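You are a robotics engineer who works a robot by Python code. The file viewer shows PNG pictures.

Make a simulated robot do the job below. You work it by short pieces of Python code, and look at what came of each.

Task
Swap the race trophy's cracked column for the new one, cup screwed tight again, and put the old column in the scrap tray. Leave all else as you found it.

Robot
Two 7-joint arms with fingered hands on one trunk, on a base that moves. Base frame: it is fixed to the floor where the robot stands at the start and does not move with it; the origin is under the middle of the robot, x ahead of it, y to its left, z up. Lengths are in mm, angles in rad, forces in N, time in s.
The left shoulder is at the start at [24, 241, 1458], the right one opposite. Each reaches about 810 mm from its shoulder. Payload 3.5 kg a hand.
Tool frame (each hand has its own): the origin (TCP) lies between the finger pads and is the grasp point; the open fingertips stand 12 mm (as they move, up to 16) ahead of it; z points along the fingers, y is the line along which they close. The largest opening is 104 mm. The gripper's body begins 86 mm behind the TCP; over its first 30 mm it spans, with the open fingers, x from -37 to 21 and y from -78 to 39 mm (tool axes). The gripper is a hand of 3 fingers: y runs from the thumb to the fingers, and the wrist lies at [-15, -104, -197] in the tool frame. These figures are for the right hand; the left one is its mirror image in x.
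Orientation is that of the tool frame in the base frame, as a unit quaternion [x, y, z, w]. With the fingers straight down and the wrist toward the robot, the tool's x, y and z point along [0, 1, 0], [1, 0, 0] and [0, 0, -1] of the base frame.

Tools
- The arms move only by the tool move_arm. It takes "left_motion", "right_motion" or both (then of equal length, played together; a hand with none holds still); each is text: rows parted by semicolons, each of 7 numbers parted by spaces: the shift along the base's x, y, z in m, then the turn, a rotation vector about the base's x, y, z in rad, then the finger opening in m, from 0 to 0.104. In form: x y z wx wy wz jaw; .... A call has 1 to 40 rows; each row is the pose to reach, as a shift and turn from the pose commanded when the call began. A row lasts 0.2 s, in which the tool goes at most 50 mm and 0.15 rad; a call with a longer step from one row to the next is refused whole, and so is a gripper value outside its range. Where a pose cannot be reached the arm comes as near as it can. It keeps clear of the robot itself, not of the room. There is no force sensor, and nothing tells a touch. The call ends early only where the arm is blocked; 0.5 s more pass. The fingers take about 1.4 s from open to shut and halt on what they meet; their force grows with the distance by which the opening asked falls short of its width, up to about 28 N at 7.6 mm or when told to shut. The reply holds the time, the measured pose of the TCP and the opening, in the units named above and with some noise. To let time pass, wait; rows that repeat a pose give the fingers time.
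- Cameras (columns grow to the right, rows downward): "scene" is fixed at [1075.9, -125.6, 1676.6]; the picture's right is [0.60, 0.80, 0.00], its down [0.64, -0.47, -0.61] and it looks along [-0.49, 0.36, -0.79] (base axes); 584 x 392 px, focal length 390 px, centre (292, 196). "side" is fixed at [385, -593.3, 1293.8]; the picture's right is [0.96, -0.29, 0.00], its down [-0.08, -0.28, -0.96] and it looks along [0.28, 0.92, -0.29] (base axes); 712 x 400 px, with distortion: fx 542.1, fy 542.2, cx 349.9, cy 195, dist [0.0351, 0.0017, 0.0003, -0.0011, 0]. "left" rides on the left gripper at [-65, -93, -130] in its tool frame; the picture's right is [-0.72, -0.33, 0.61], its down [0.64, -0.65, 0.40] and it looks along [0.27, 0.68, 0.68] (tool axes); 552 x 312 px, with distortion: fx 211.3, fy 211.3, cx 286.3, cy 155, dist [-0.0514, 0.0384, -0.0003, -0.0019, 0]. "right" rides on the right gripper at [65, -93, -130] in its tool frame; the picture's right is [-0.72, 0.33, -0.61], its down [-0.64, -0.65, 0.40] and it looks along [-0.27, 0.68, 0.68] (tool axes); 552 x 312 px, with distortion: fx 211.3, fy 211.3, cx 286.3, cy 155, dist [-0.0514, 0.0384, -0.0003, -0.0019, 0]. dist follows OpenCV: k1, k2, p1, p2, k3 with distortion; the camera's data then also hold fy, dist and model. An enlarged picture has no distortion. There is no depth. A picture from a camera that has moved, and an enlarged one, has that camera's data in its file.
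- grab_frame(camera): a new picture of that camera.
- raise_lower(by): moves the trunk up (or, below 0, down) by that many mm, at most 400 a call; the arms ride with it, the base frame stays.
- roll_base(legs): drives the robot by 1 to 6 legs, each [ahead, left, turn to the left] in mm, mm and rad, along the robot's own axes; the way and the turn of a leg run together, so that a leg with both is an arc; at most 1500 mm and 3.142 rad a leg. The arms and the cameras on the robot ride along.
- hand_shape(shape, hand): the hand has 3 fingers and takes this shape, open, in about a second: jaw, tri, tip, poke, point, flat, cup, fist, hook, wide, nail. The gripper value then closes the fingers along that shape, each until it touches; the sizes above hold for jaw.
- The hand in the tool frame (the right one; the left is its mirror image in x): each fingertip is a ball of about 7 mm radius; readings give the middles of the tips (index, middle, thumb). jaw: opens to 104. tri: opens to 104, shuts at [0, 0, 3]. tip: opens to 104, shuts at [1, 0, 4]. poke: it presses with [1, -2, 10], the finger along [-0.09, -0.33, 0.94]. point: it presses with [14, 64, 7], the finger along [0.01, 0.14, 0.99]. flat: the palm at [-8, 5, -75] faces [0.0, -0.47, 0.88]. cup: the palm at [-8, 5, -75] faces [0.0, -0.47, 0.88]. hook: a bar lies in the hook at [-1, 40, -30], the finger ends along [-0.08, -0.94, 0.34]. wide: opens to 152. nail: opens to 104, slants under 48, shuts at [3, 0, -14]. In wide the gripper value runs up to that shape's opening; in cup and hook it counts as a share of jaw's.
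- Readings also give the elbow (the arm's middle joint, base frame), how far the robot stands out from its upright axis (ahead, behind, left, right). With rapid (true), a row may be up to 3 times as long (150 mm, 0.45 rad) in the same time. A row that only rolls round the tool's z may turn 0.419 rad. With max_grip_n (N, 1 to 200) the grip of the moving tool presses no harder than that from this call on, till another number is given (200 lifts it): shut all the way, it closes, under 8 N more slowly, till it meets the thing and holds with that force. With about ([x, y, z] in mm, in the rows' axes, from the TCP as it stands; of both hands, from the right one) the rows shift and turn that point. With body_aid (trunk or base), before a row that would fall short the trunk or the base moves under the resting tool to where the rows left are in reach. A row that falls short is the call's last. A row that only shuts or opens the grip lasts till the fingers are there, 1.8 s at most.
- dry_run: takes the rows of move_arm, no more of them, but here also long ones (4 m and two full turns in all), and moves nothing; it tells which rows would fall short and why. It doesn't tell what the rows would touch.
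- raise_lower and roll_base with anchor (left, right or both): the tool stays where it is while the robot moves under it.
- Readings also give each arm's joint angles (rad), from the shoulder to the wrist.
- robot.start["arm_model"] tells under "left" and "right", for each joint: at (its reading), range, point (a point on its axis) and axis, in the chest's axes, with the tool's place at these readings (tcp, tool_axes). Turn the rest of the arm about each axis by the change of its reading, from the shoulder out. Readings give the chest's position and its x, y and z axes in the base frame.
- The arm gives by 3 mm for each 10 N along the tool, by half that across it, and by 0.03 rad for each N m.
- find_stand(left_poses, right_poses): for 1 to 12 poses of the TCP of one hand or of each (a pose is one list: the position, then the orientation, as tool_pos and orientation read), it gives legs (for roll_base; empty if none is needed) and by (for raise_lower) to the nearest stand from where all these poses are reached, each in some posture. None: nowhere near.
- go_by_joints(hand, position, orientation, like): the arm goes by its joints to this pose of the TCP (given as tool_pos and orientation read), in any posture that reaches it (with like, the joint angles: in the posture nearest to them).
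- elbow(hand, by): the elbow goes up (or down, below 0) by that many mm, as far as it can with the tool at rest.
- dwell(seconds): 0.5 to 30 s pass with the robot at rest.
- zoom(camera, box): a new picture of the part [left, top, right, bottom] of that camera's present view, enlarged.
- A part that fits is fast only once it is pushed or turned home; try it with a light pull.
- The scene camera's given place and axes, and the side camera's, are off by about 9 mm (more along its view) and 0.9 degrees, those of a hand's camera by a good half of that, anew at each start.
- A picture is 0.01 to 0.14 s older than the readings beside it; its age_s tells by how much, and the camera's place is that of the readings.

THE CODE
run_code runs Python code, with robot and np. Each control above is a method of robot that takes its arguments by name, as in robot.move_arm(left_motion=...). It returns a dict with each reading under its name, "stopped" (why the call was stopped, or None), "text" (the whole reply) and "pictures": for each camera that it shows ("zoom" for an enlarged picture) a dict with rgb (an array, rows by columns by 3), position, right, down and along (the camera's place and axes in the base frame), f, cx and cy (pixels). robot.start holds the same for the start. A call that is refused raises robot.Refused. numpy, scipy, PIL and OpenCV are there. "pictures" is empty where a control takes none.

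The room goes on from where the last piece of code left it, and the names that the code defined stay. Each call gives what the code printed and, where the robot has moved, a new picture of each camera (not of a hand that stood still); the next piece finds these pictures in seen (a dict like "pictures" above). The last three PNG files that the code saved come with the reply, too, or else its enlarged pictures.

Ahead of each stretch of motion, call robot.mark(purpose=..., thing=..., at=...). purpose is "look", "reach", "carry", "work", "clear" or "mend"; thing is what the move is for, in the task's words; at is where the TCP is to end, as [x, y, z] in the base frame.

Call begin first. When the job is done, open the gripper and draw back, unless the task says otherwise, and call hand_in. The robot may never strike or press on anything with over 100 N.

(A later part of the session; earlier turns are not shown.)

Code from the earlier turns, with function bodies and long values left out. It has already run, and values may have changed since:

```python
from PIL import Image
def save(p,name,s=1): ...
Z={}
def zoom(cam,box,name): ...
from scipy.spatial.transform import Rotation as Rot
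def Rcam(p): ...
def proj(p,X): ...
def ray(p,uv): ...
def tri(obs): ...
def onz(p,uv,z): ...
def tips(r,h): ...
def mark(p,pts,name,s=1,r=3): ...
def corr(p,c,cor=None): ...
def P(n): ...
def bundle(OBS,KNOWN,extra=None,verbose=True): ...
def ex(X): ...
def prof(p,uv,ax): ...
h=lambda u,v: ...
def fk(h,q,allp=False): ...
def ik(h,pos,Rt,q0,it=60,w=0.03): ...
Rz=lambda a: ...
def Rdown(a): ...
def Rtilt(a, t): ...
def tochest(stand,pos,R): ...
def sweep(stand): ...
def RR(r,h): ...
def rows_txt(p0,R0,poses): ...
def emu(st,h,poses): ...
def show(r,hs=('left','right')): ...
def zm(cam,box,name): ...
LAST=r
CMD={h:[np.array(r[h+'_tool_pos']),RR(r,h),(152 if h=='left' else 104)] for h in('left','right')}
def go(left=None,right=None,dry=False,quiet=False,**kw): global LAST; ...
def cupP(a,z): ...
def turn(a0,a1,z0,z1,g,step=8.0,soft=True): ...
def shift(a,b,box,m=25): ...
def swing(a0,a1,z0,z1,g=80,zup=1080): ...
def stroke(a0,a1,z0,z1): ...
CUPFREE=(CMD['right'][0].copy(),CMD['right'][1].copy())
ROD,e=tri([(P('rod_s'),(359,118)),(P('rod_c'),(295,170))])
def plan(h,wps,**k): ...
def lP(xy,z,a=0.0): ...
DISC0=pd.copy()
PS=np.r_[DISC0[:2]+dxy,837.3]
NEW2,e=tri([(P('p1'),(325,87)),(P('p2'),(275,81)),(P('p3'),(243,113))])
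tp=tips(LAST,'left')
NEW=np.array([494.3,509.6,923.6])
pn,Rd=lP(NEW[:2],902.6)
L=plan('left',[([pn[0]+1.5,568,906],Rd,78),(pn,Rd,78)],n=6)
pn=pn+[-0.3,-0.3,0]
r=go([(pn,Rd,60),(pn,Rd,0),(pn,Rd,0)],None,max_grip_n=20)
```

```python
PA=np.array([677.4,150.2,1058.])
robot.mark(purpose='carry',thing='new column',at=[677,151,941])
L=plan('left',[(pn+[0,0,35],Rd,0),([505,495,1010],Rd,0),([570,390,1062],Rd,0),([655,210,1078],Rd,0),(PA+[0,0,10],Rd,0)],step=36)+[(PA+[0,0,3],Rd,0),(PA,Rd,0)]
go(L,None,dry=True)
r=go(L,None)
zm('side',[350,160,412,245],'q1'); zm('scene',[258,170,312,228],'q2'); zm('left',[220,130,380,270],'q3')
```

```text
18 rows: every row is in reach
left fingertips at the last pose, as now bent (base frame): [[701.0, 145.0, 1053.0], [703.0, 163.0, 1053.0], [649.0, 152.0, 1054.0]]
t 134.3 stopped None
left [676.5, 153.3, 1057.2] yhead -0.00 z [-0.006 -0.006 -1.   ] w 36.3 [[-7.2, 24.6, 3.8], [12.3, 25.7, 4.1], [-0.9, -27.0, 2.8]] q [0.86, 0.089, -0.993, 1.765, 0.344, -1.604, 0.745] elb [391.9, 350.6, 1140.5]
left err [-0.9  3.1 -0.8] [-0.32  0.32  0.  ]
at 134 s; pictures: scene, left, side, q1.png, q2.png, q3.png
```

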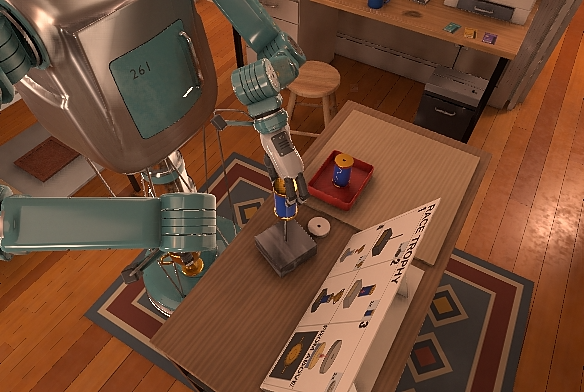

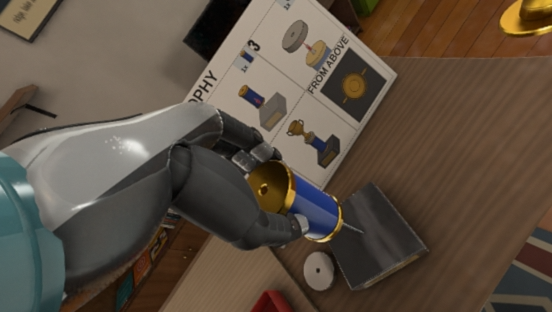

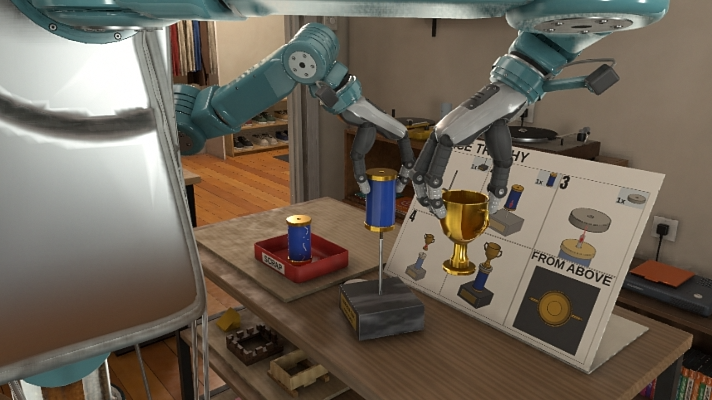

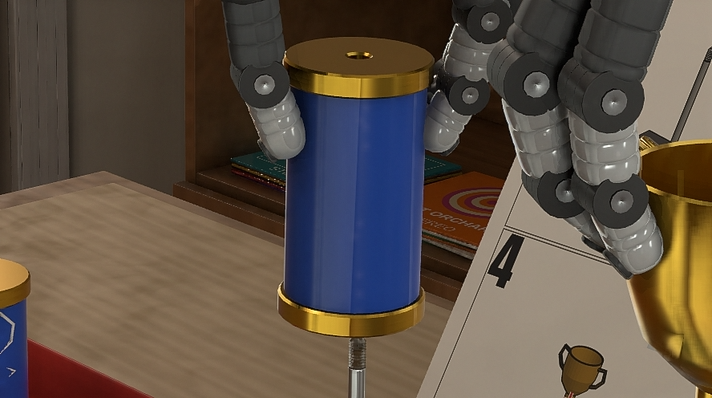

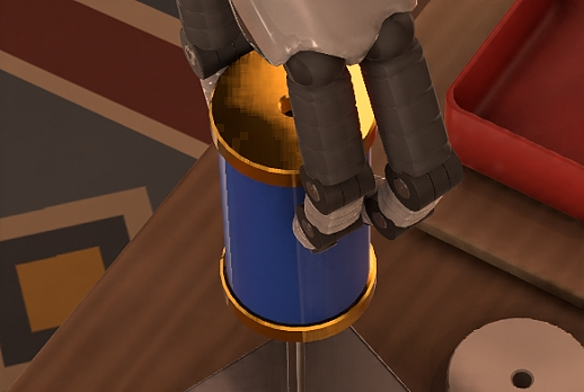

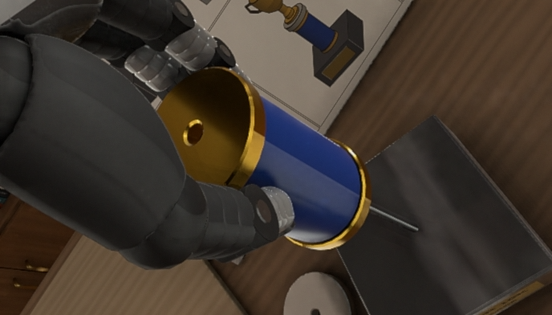

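```python
def crop(n,box,s,name):
    im=Image.fromarray(np.asarray(Z[n]['rgb']).astype(np.uint8)).crop(box); im=im.resize((im.width*s,im.height*s),Image.BICUBIC); im.save(name)
def axis_at(z,obs):
    # obs: (picture,(u,v)) on the silhouette's middle at about that height; returns xy where the vertical planes meet
    A=[];b=[]
    for n,uv in obs:
        o,d=ray(P(n),uv); m=np.array([d[1],-d[0]]); m/=np.linalg.norm(m); A.append(m); b.append(m@o[:2])
    return np.linalg.lstsq(np.array(A),np.array(b),rcond=None)[0]
print('rod',axis_at(0,[('q1',(357.5,350)),('q2',(296,360))]),ROD)
print('bottom',axis_at(0,[('q1',(351,303)),('q2',(298,272))]))
print('top',axis_at(0,[('q1',(359,62)),('q2',(294.5,115))]))
print('top hole',tri([(P('q1'),(360,55)),(P('q3'),(193,131))]))
crop('q1',(260,260,440,398),5,'u1.png'); crop('q2',(200,40,400,392),3,'u2.png')
```

```text
rod [677.06153711 153.51452784] [676.9082253  153.33746853 981.50841932]
bottom [675.34309844 156.08029681]
top [676.07713258 155.13134923]
top hole (array([ 677.10340554,  154.12677086, 1080.55068703]), [1.3, 1.3])
at 134 s; pictures: u1.png, u2.png
```

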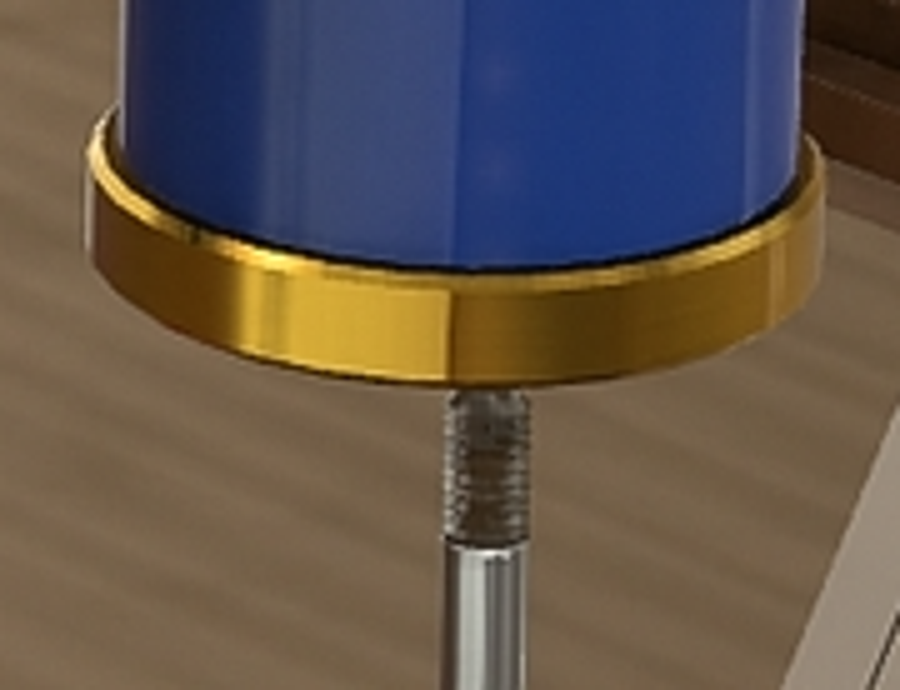

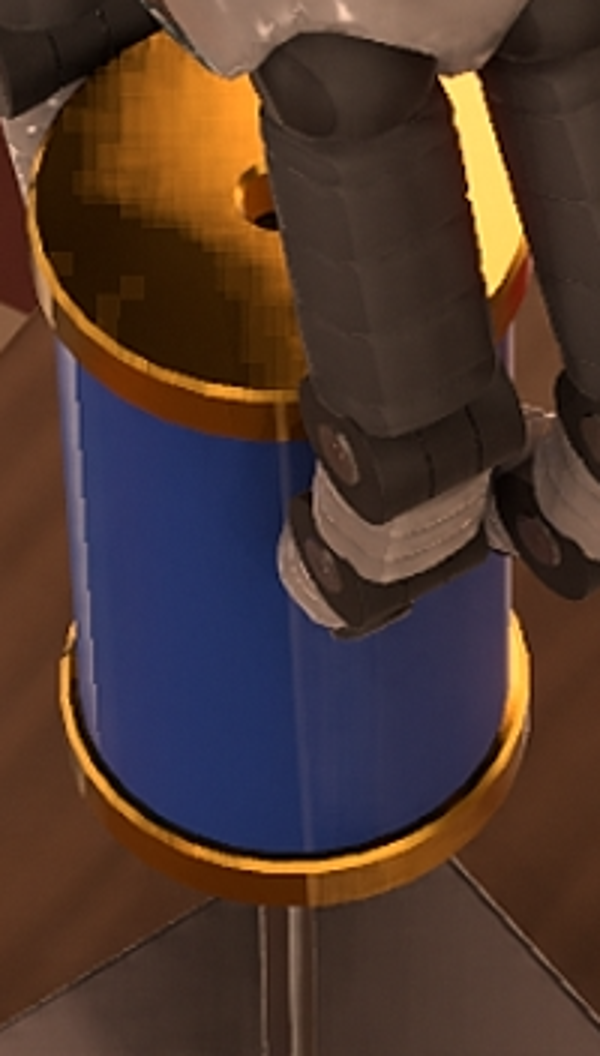

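```python
Rcol=Rot.from_rotvec([-0.016,-0.006,0]).as_matrix()@Rd
PA2=PA+[1.2,-1.6,-5]
r=go([(PA2+[0,0,2],Rcol,0),(PA2,Rcol,0)],None)
zm('side',[350,160,412,245],'q1'); zm('scene',[258,170,312,228],'q2')
crop('q1',(260,260,440,398),5,'u1.png'); crop('q2',(200,40,400,392),3,'u2.png')
```

```text
t 135.1 stopped None
left [677.4, 151.5, 1052.3] yhead 0.00 z [ 0.006 -0.02  -1.   ] w 36.3 [[-7.2, 24.6, 3.8], [12.3, 25.7, 4.1], [-0.9, -27.0, 2.8]] q [0.862, 0.098, -1.009, 1.758, 0.349, -1.573, 0.764] elb [391.1, 353.2, 1142.6]
left err [-1.2  2.9 -0.7] [-0.22  0.02 -0.  ]
at 135 s; pictures: scene, left, side, q2.png, u1.png, u2.png
```

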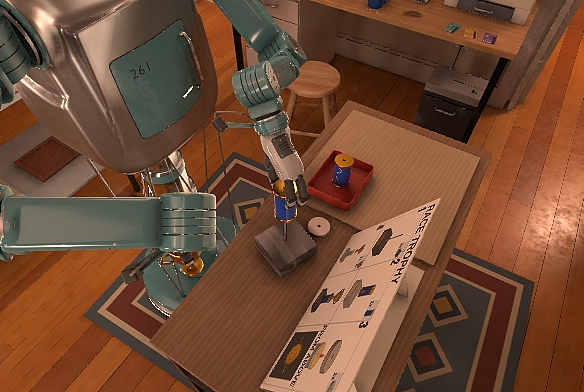

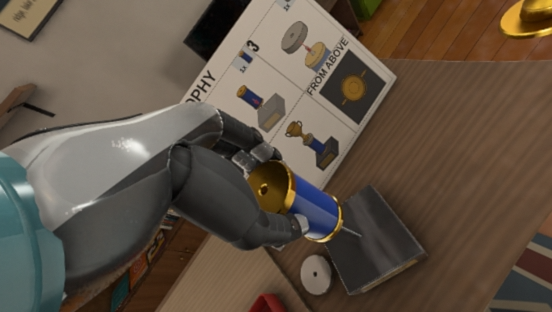

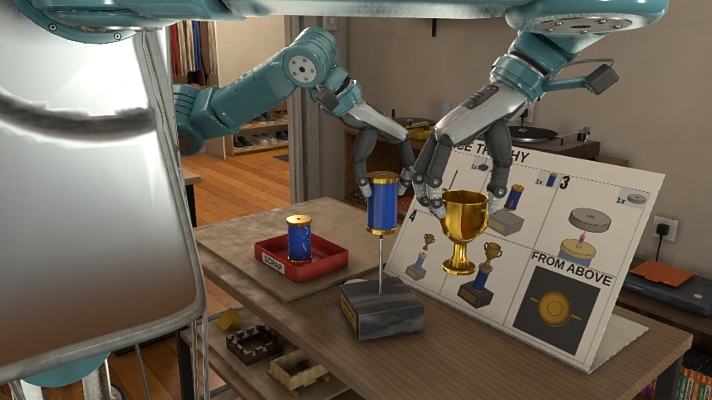

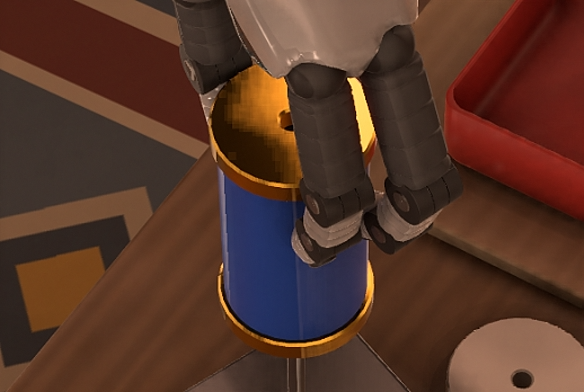

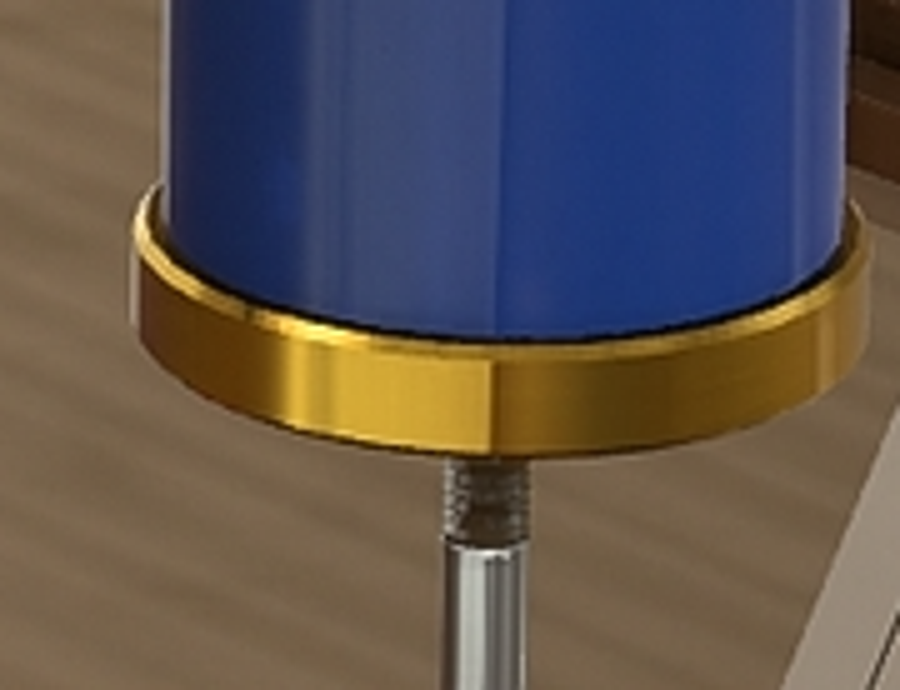

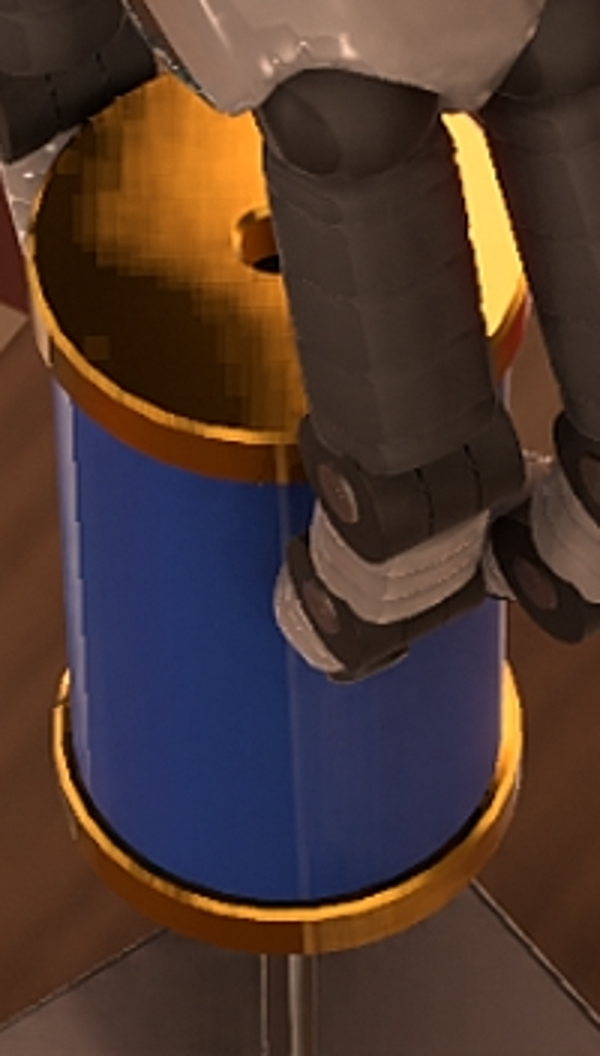

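```python
robot.mark(purpose='carry',thing='new column',at=[677,151,940])
pi_=PA2+[-0.5,0.3,0]
r=go([(pi_+[0,0,-dz],Rcol,0) for dz in(2,5,9,15)],None)
zm('side',[350,160,412,245],'q1'); zm('left',[220,130,380,270],'q4')
print(shift('q3','q4',(170,110,250,170)),shift('q3','q4',(300,140,380,250)))
```

```text
t 136.6 stopped None
left [678.0, 151.0, 1037.2] yhead 0.00 z [ 0.003 -0.02  -1.   ] w 36.3 [[-7.2, 24.6, 3.8], [12.3, 25.7, 4.1], [-0.9, -27.0, 2.8]] q [0.836, 0.106, -1.023, 1.738, 0.33, -1.532, 0.763] elb [384.4, 353.1, 1134.0]
left err [-0.1  2.1 -0.8] [-0.22  0.18 -0.  ]
(-0.15, 0.05, 0.99) (0.25, -0.16, 0.94)
at 137 s; pictures: scene, left, side, q1.png, q4.png
```

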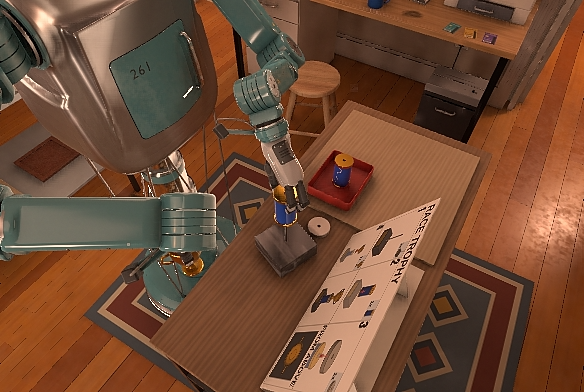

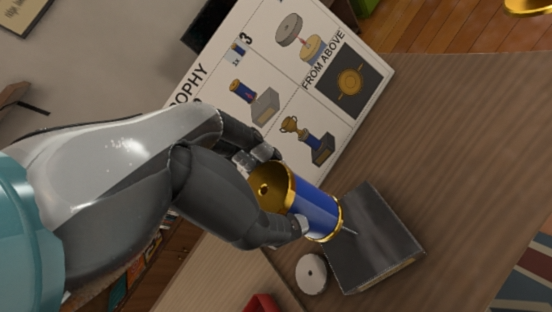

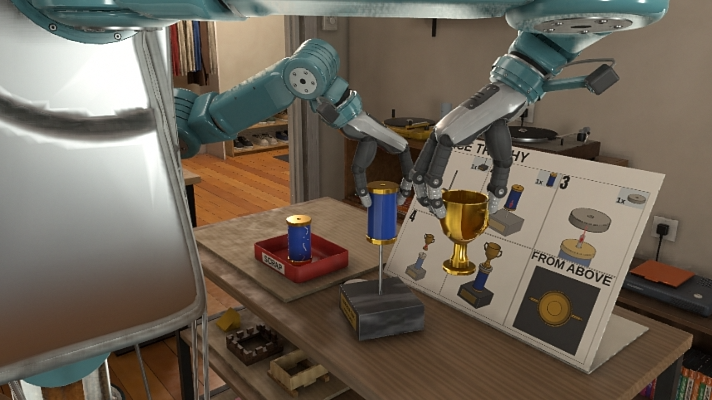

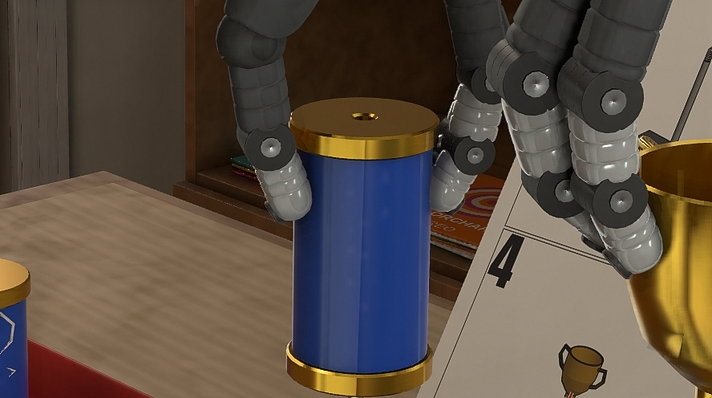

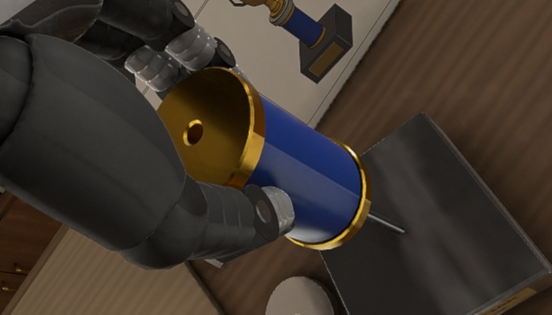

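```python
xy=pi_[:2]+[-0.8,0.5]
r=go([(np.r_[xy,z],Rcol,0) for z in(1028,1014,999,985,974,967,962,957,951,945,941,939)],None)
zm('side',[335,205,430,315],'r1'); zm('left',[220,130,380,270],'q4'); zm('side',[350,275,415,315],'r2')
print(shift('q3','q4',(170,110,250,170)),shift('q3','q4',(300,140,380,250)))
```

```text
t 139.1 stopped None
left [675.6, 149.9, 940.3] yhead -0.08 z [ 0.006 -0.02  -1.   ] w 36.1 [[-6.5, 24.8, 3.8], [11.2, 26.9, 4.1], [-0.9, -27.0, 2.8]] q [0.7, 0.119, -1.093, 1.567, 0.208, -1.271, 0.77] elb [353.0, 344.6, 1102.9]
left err [-1.7  0.5  1.3] [-0.22  0.02 -0.08]
(-0.93, 1.29, 0.58) (-0.23, 0.24, 0.64)
at 139 s; pictures: scene, left, side, r1.png, q4.png, r2.png
```

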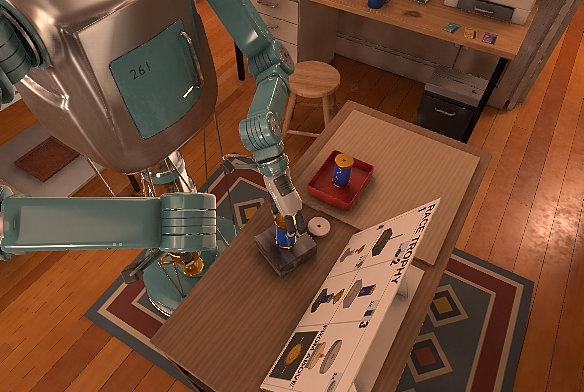

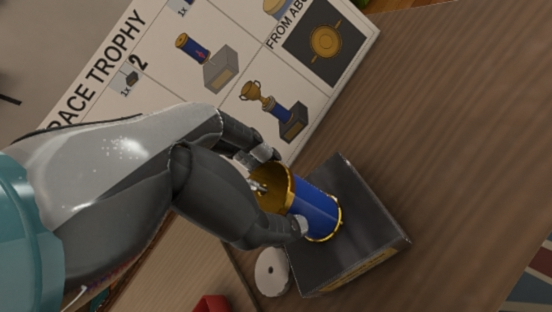

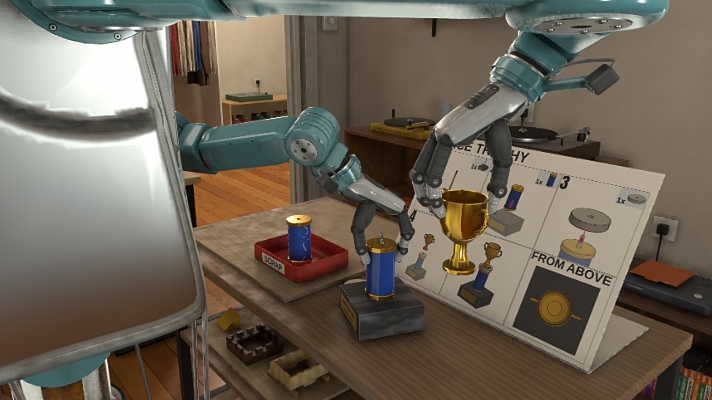

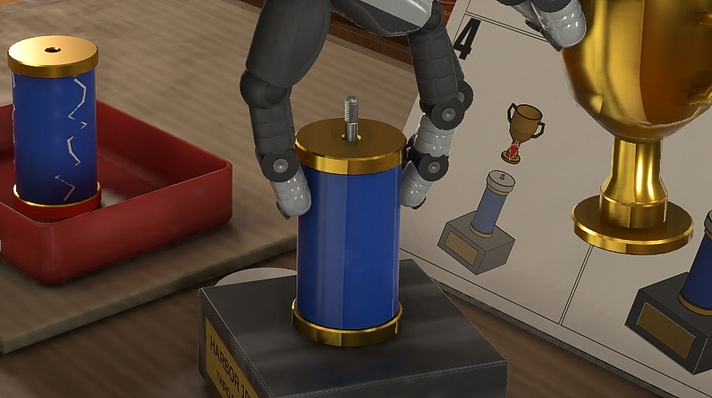

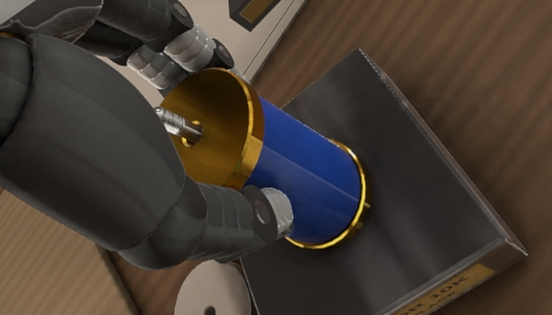

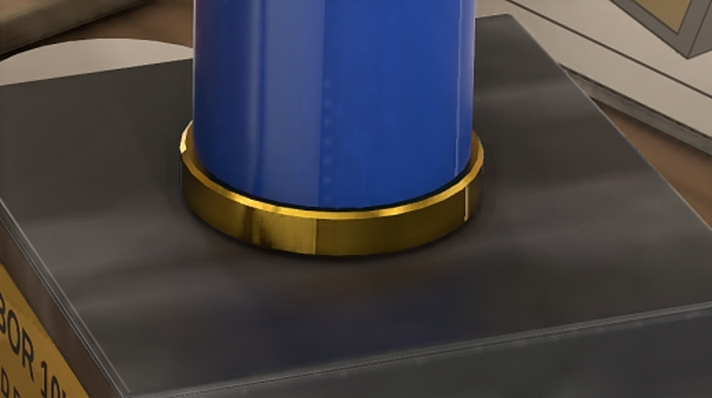

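```python
robot.mark(purpose='reach',thing='disc',at=[676,257,838])
p0=CMD['left'][0]
CMD['left'][2]=80
L=[(p0,Rcol,80)]+plan('left',[(p0+[0,6,18],Rd,80),(np.r_[PS[0],190,965],Rd,80),(np.r_[PS[0],245,935],Rd,80),(PS+[0,0,35],Rd,80),(PS+[0,0,6],Rd,80)],step=28)+[(PS,Rd,80)]
r=go(L,None)
zm('left',[240,150,340,250],'k4'); zm('side',[335,205,430,315],'r1'); zm('scene',[285,200,335,250],'k2')
print(shift('k3','k4',(230,120,290,190)))
```

```text
t 142.7 stopped None
left [676.6, 259.0, 836.8] yhead -0.08 z [-0.004 -0.001 -1.   ] w 83.2 [[-5.9, 47.4, 5.4], [11.7, 46.7, 4.0], [-0.3, -48.6, 2.8]] q [0.623, 0.265, -1.044, 1.295, 0.279, -0.871, 0.604] elb [319.4, 379.0, 1091.9]
left err [-0.7  2.9 -0.5] [-0.08  0.24 -0.08]
(-1.13, -1.6, 0.99)
at 143 s; pictures: scene, left, side, k4.png, r1.png, k2.png
```

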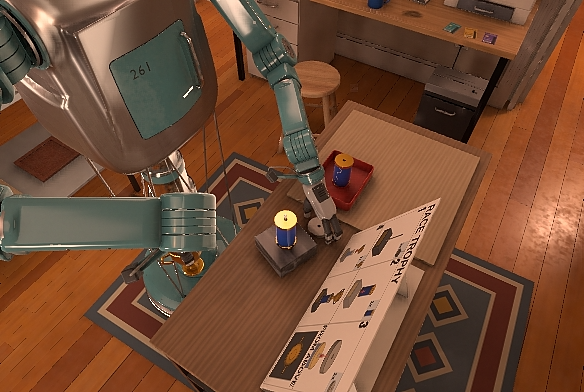

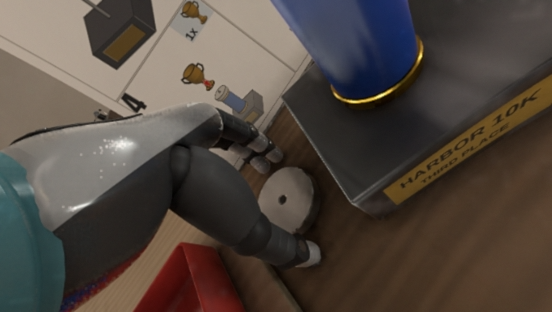

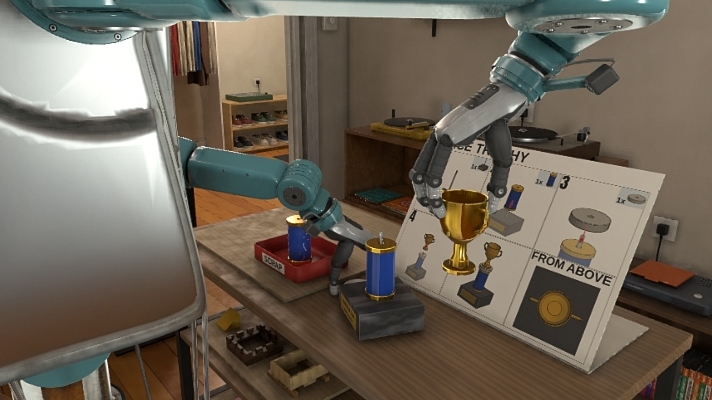

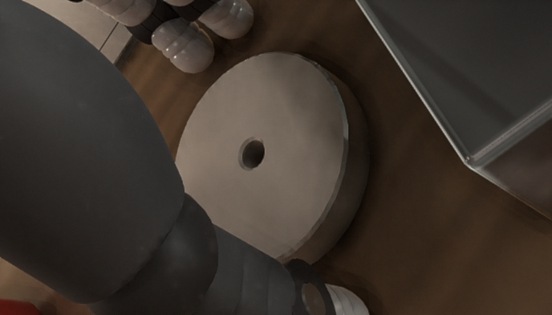

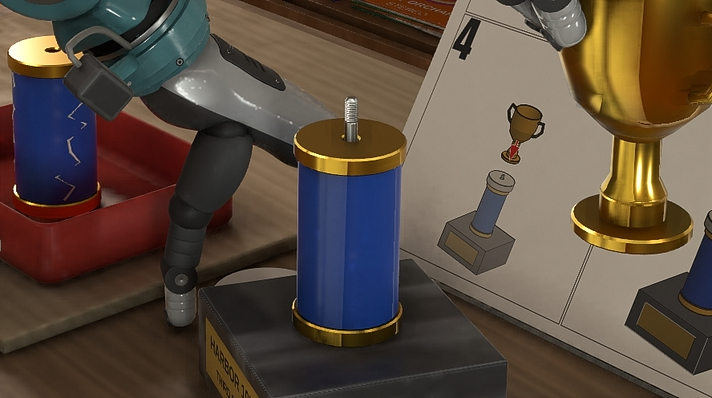

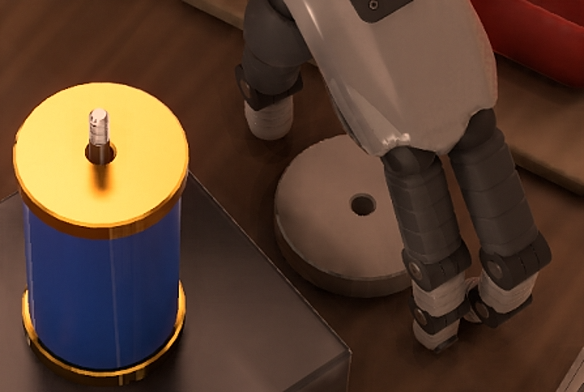

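```python
ps=PS+[0,-0.3,0.2]
r=go([(ps,Rd,66),(ps,Rd,0),(ps,Rd,0),(ps,Rd,0)],None,max_grip_n=15)
zm('left',[240,150,340,250],'k4'); zm('scene',[285,200,335,250],'k2')
print(shift('k3','k4',(230,120,290,190)))
```

```text
t 145.3 stopped None
left [676.5, 259.0, 836.9] yhead -0.08 z [-0.004 -0.001 -1.   ] w 50.0 [[-6.9, 29.0, 4.4], [11.1, 30.5, 2.8], [-0.3, -35.8, 2.7]] q [0.623, 0.265, -1.044, 1.297, 0.279, -0.873, 0.604] elb [319.4, 379.0, 1091.9]
left err [-0.8  3.2 -0.6] [-0.08  0.24 -0.08]
(-1.47, 2.83, 0.99)
at 145 s; pictures: scene, left, side, k4.png, k2.png
```

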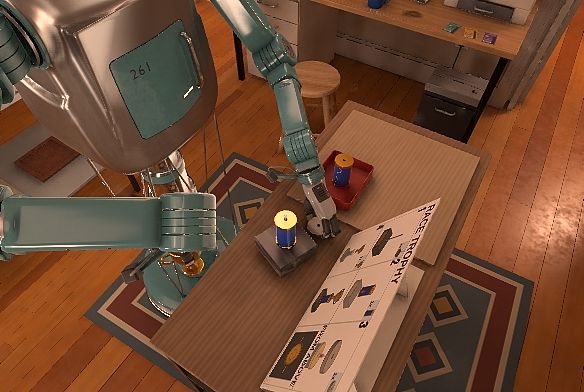

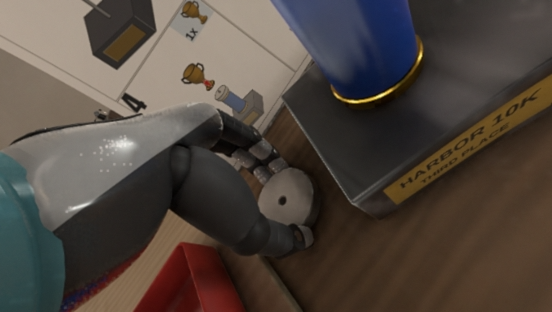

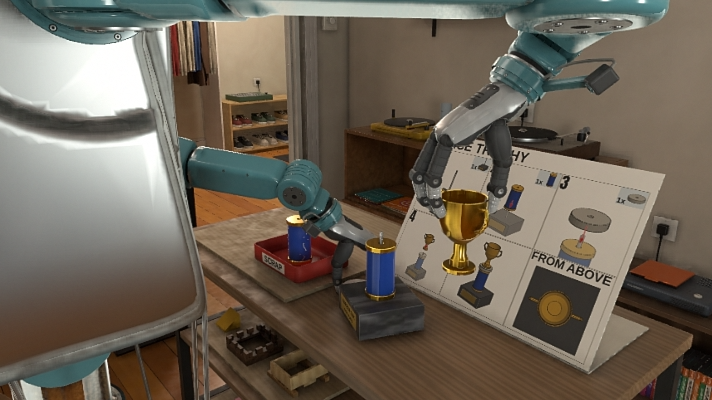

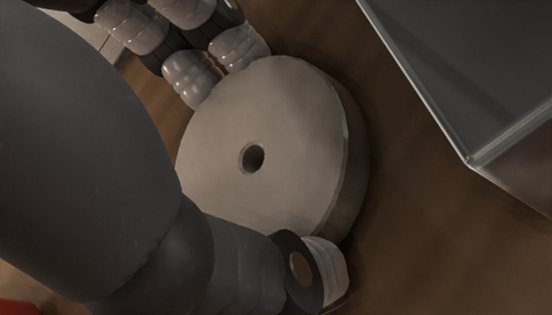

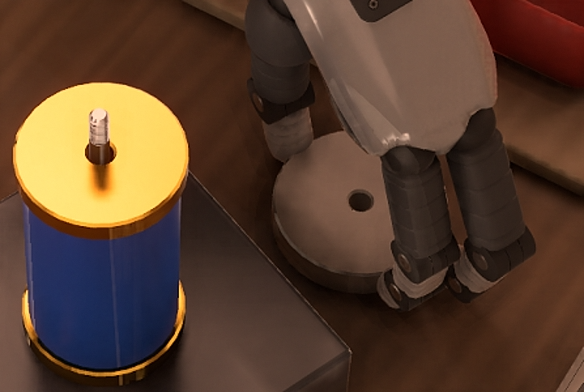

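```python
robot.mark(purpose='carry',thing='disc',at=[677,151,973])
PD=DISC0+[1.2,0,23.5]
L=[(ps+[0,0,2],Rd,0),(ps+[0,0,7],Rd,0)]
keep=list(CMD['left']); CMD['left']=list(L[-1])
L+=plan('left',[(ps+[0,-2,90],Rd,0),(np.r_[PD[0],232,1000],Rd,0),(PD+[0,25,14],Rd,0),(PD+[0,0,6],Rd,0)],step=28)+[(PD,Rd,0)]
CMD['left']=keep
r=go(L,None)
zm('side',[355,205,410,260],'j1b'); zm('scene',[260,185,310,240],'j2b'); zm('left',[240,150,340,250],'j4b')
```

```text
t 148.3 stopped None
left [675.9, 151.2, 995.7] yhead -0.08 z [-0.004 -0.001 -1.   ] w 47.9 [[-6.0, 28.0, 3.7], [10.8, 28.7, 4.7], [-0.3, -35.8, 2.7]] q [0.796, 0.117, -1.079, 1.677, 0.284, -1.443, 0.777] elb [376.2, 351.8, 1124.1]
left err [-2.5  1.8 -0.4] [-0.08  0.24 -0.08]
at 148 s; pictures: scene, left, side, j1b.png, j2b.png, j4b.png
```

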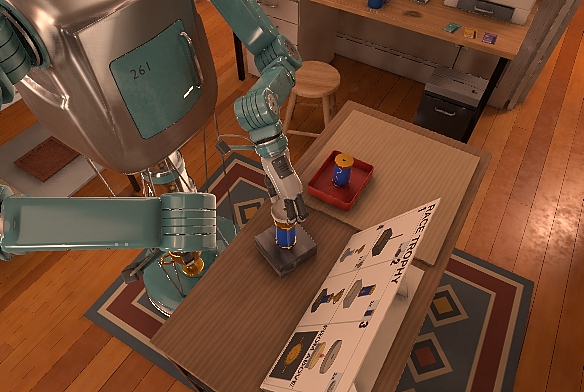

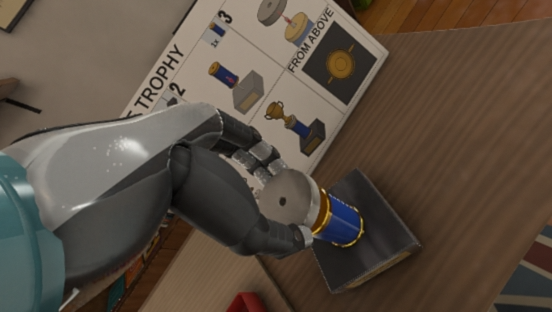

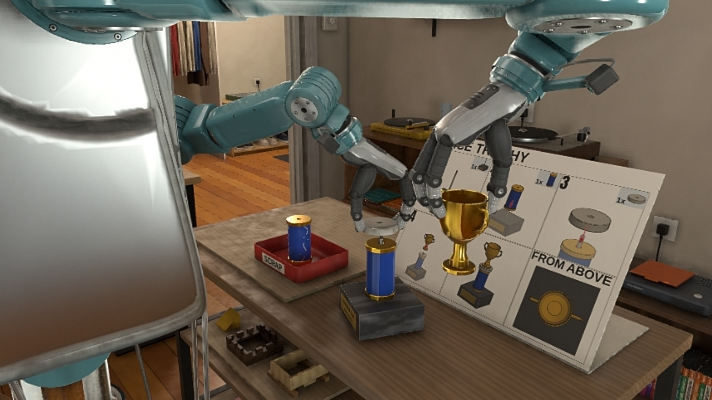

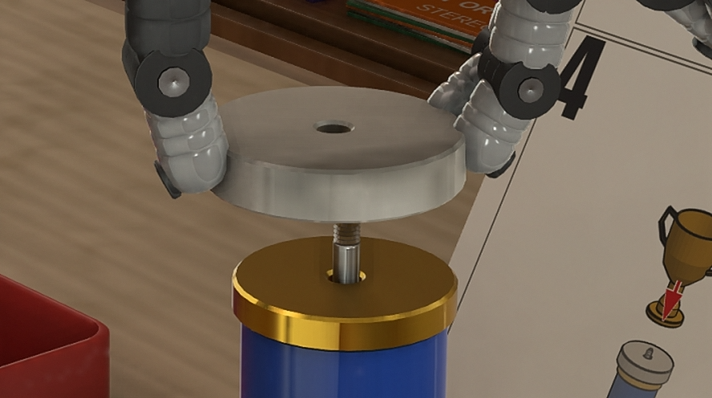

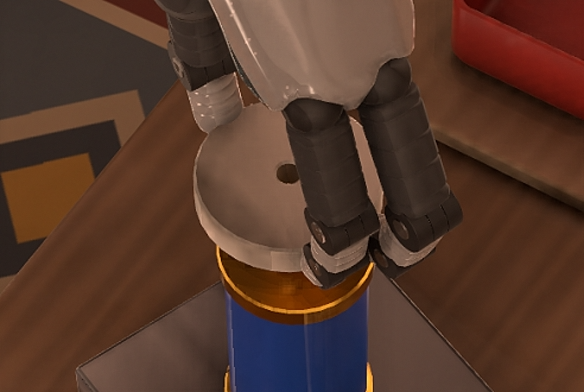

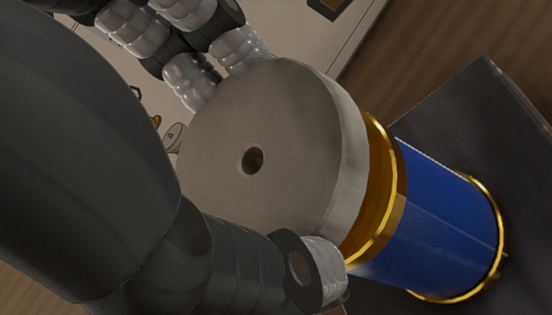

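```python
H,e=tri([(P('j1b'),(334,126.5)),(P('j2b'),(288,173.5))]); print(H,e,'rod',ROD,'off',ROD-H)
print('earlier lift',tri([(P('j1'),(345,150)),(P('j2'),(291,188))]))
print('rod now',proj(P('j1b'),[ROD,[ROD[0],ROD[1],965]]))
```

```text
[673.66876286 153.47217936 997.4255242 ] [0.2, 0.2] rod [676.9082253  153.33746853 981.50841932] off [  3.23946243  -0.13471083 -15.91710488]
earlier lift (array([675.84741184, 152.94441671, 992.166783  ]), [0.2, 0.2])
rod now [[347.27169544 193.85108746]
 [345.79223918 263.99712367]]
at 148 s; pictures: none, as the robot has not moved
```

```python
PD2=PD+[3.3,-0.1,-3]
r=go([(PD2+[0,0,1.5],Rd,0),(PD2,Rd,0)],None)
zm('side',[355,205,410,260],'j1b'); zm('scene',[260,185,310,240],'j2b')
```

```text
t 149.2 stopped None
left [680.5, 152.4, 991.8] yhead -0.08 z [-0.004 -0.001 -1.   ] w 47.9 [[-6.0, 28.0, 3.7], [10.8, 28.7, 4.7], [-0.3, -35.8, 2.7]] q [0.794, 0.113, -1.079, 1.655, 0.283, -1.422, 0.771] elb [374.8, 350.5, 1123.1]
left err [-1.2  3.1 -1.3] [-0.08  0.24 -0.08]
at 149 s; pictures: scene, left, side, j1b.png, j2b.png
```

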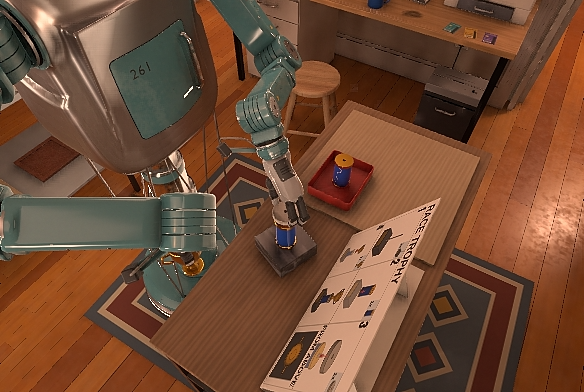

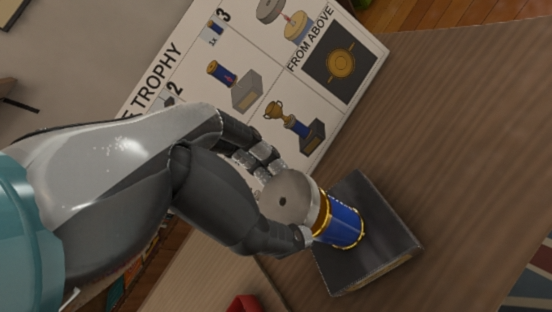

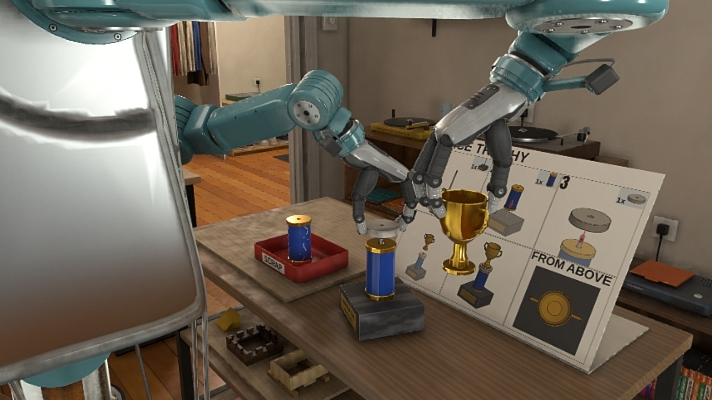

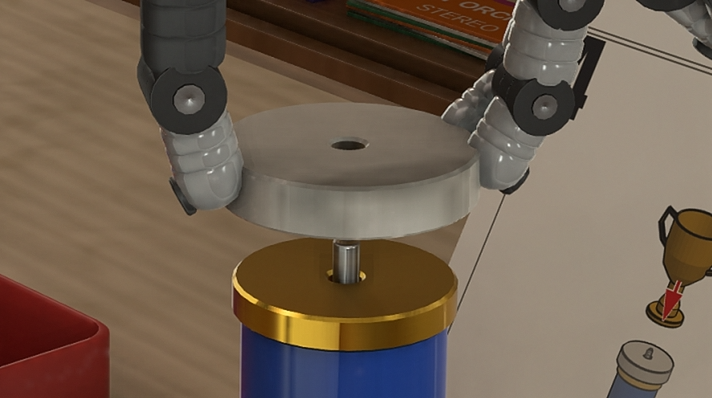

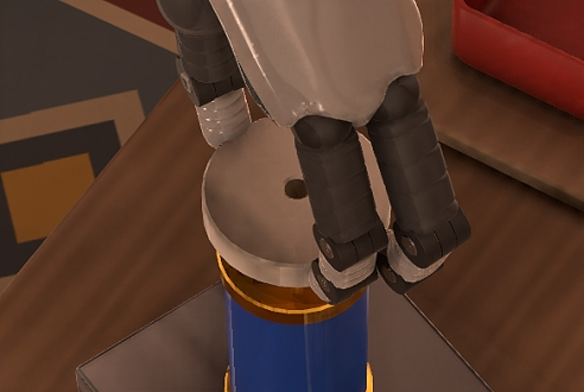

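```python
H,e=tri([(P('j1b'),(349.5,143.5)),(P('j2b'),(296,187.5))]); print(H,e,'off',ROD-H)
off=(ROD-H)[:2]; assert np.linalg.norm(off)<1.5
dz=H[2]-974.1+0.5
r=go([(np.r_[PD2[:2]+0.6*off,PD2[2]-k*dz],Rd,0) for k in(.12,.3,.55,.8,.94,1)],None)
zm('side',[360,220,402,260],'j1c'); zm('scene',[265,195,305,240],'j2c')
```

```text
[677.2125271  153.83885815 993.21836978] [0.2, 0.2] off [ -0.3043018   -0.50138962 -11.70995046]
t 150.7 stopped None
left [680.5, 150.3, 974.8] yhead -0.08 z [-0.001 -0.001 -1.   ] w 47.9 [[-6.0, 28.0, 3.7], [10.8, 28.7, 4.7], [-0.3, -35.8, 2.7]] q [0.77, 0.113, -1.093, 1.618, 0.258, -1.372, 0.773] elb [372.1, 350.0, 1119.1]
left err [-1.   1.3  1.3] [-0.08  0.08 -0.08]
at 151 s; pictures: scene, left, side, j1c.png, j2c.png
```

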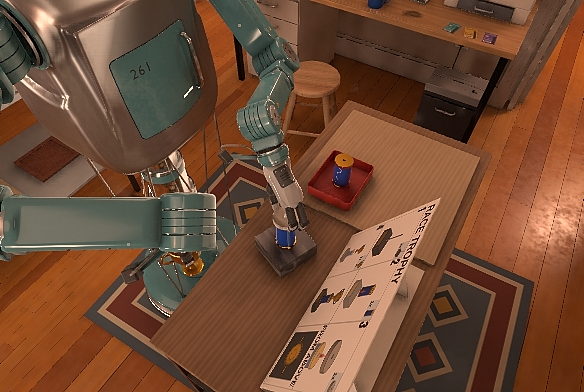

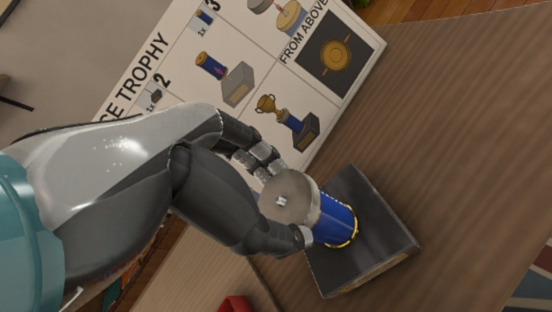

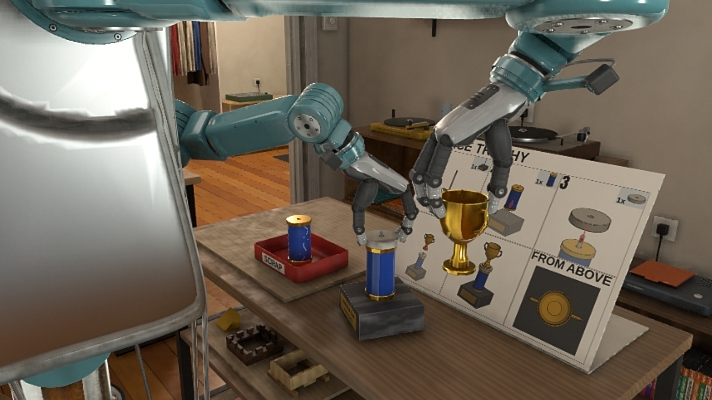

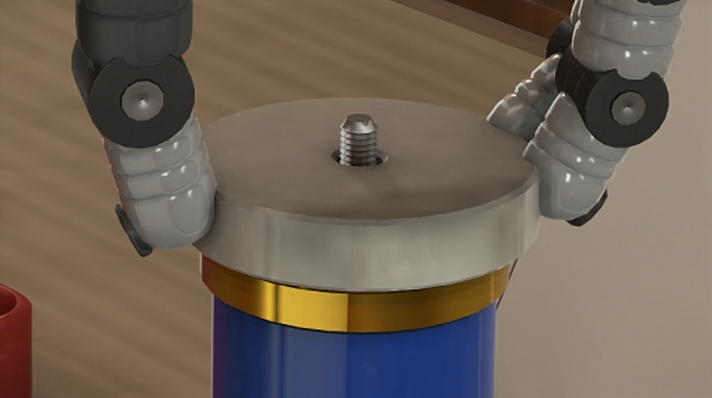

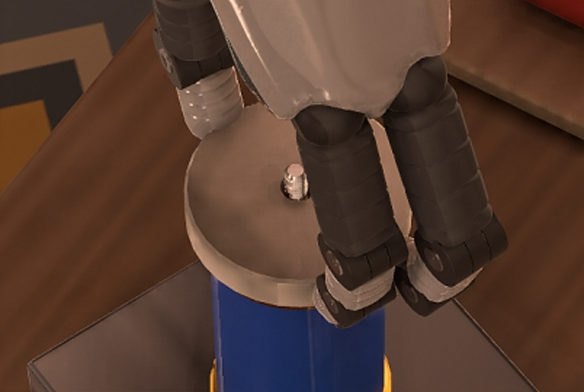

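```python
robot.mark(purpose='reach',thing='trophy base',at=[677,177,854])
p0=CMD['left'][0]
RB2=Rtilt(0.0,0.8); HB2=np.array([677.6,175.5,854.])
r=go([(p0,Rd,86)],None,quiet=True,max_grip_n=200)
L=plan('left',[([679,162,992],Rtilt(0,0.06),96),([677.6,207,960],Rtilt(0.0,0.45),126),([677.6,204,882],RB2,138),(HB2,RB2,134)],n=14)
pc,Rc=CUPFREE
Rr=[tuple(CMD['right'])]*3+plan('right',[(pc+[2,-40,38],Rc,0),(pc+[0,0,16],Rc,0),(pc+[0,0,8],Rc,0)],n=11)
go(L,Rr,dry=True)
r=go(L,Rr)
if not r['stopped']:
    r=go([(HB2,RB2,0)]*3,None)
    print(tips(r,'left'))
zm('side',[350,170,416,250],'h1'); zm('scene',[255,175,320,240],'h3'); zm('side',[330,230,435,345],'h2b')
```

```text
14 rows: every row is in reach
left fingertips at the last pose, as now bent (base frame): [[727.0, 170.0, 855.0], [726.0, 182.0, 843.0], [626.0, 175.0, 851.0]]
right fingertips at the last pose, as now bent (base frame): [[647.0, 149.0, 1064.0], [648.0, 166.0, 1064.0], [709.0, 147.0, 1065.0]]
t 155.5 stopped None
left [676.7, 177.7, 853.3] yhead -0.33 z [-0.004 -0.72  -0.694] w 133.3 [[-6.4, 74.0, -8.0], [10.7, 74.9, -5.0], [-1.9, -74.1, -7.1]] q [0.536, 0.182, -0.766, 0.998, 1.428, -0.641, -0.18] elb [314.9, 352.4, 1080.8]
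right [677.0, 151.1, 1067.4] yhead 173.19 z [-0.003  0.    -1.   ] w 42.3 [[6.6, 29.7, 4.2], [-10.4, 30.6, 3.7], [0.6, -31.6, 3.2]] q [1.531, 0.124, -1.696, 0.871, 2.204, -1.635, -1.927] elb [641.3, -84.2, 1309.0]
left err [-0.9  2.2 -0.7] [-0.19 -0.05 -0.33]
right err [-0.6 -0.7 -0.8] [0.01 0.16 0.19]
t 157.2 stopped None
left [677.9, 178.5, 853.8] yhead -0.36 z [-0.005 -0.719 -0.695] w 119.7 [[-6.0, 62.9, -1.3], [11.4, 59.5, 3.0], [-1.3, -67.8, -4.3]] q [0.538, 0.182, -0.764, 0.997, 1.431, -0.641, -0.185] elb [315.2, 353.7, 1082.5]
left err [ 0.3  3.  -0.2] [-0.11  0.02 -0.36]
[[740.78037289 174.86568516 858.99138329]
 [737.43116072 183.8943238  843.49698229]
 [610.116713   181.11462333 857.75091743]]
at 157 s; pictures: scene, right, left, side, h1.png, h3.png, h2b.png
```

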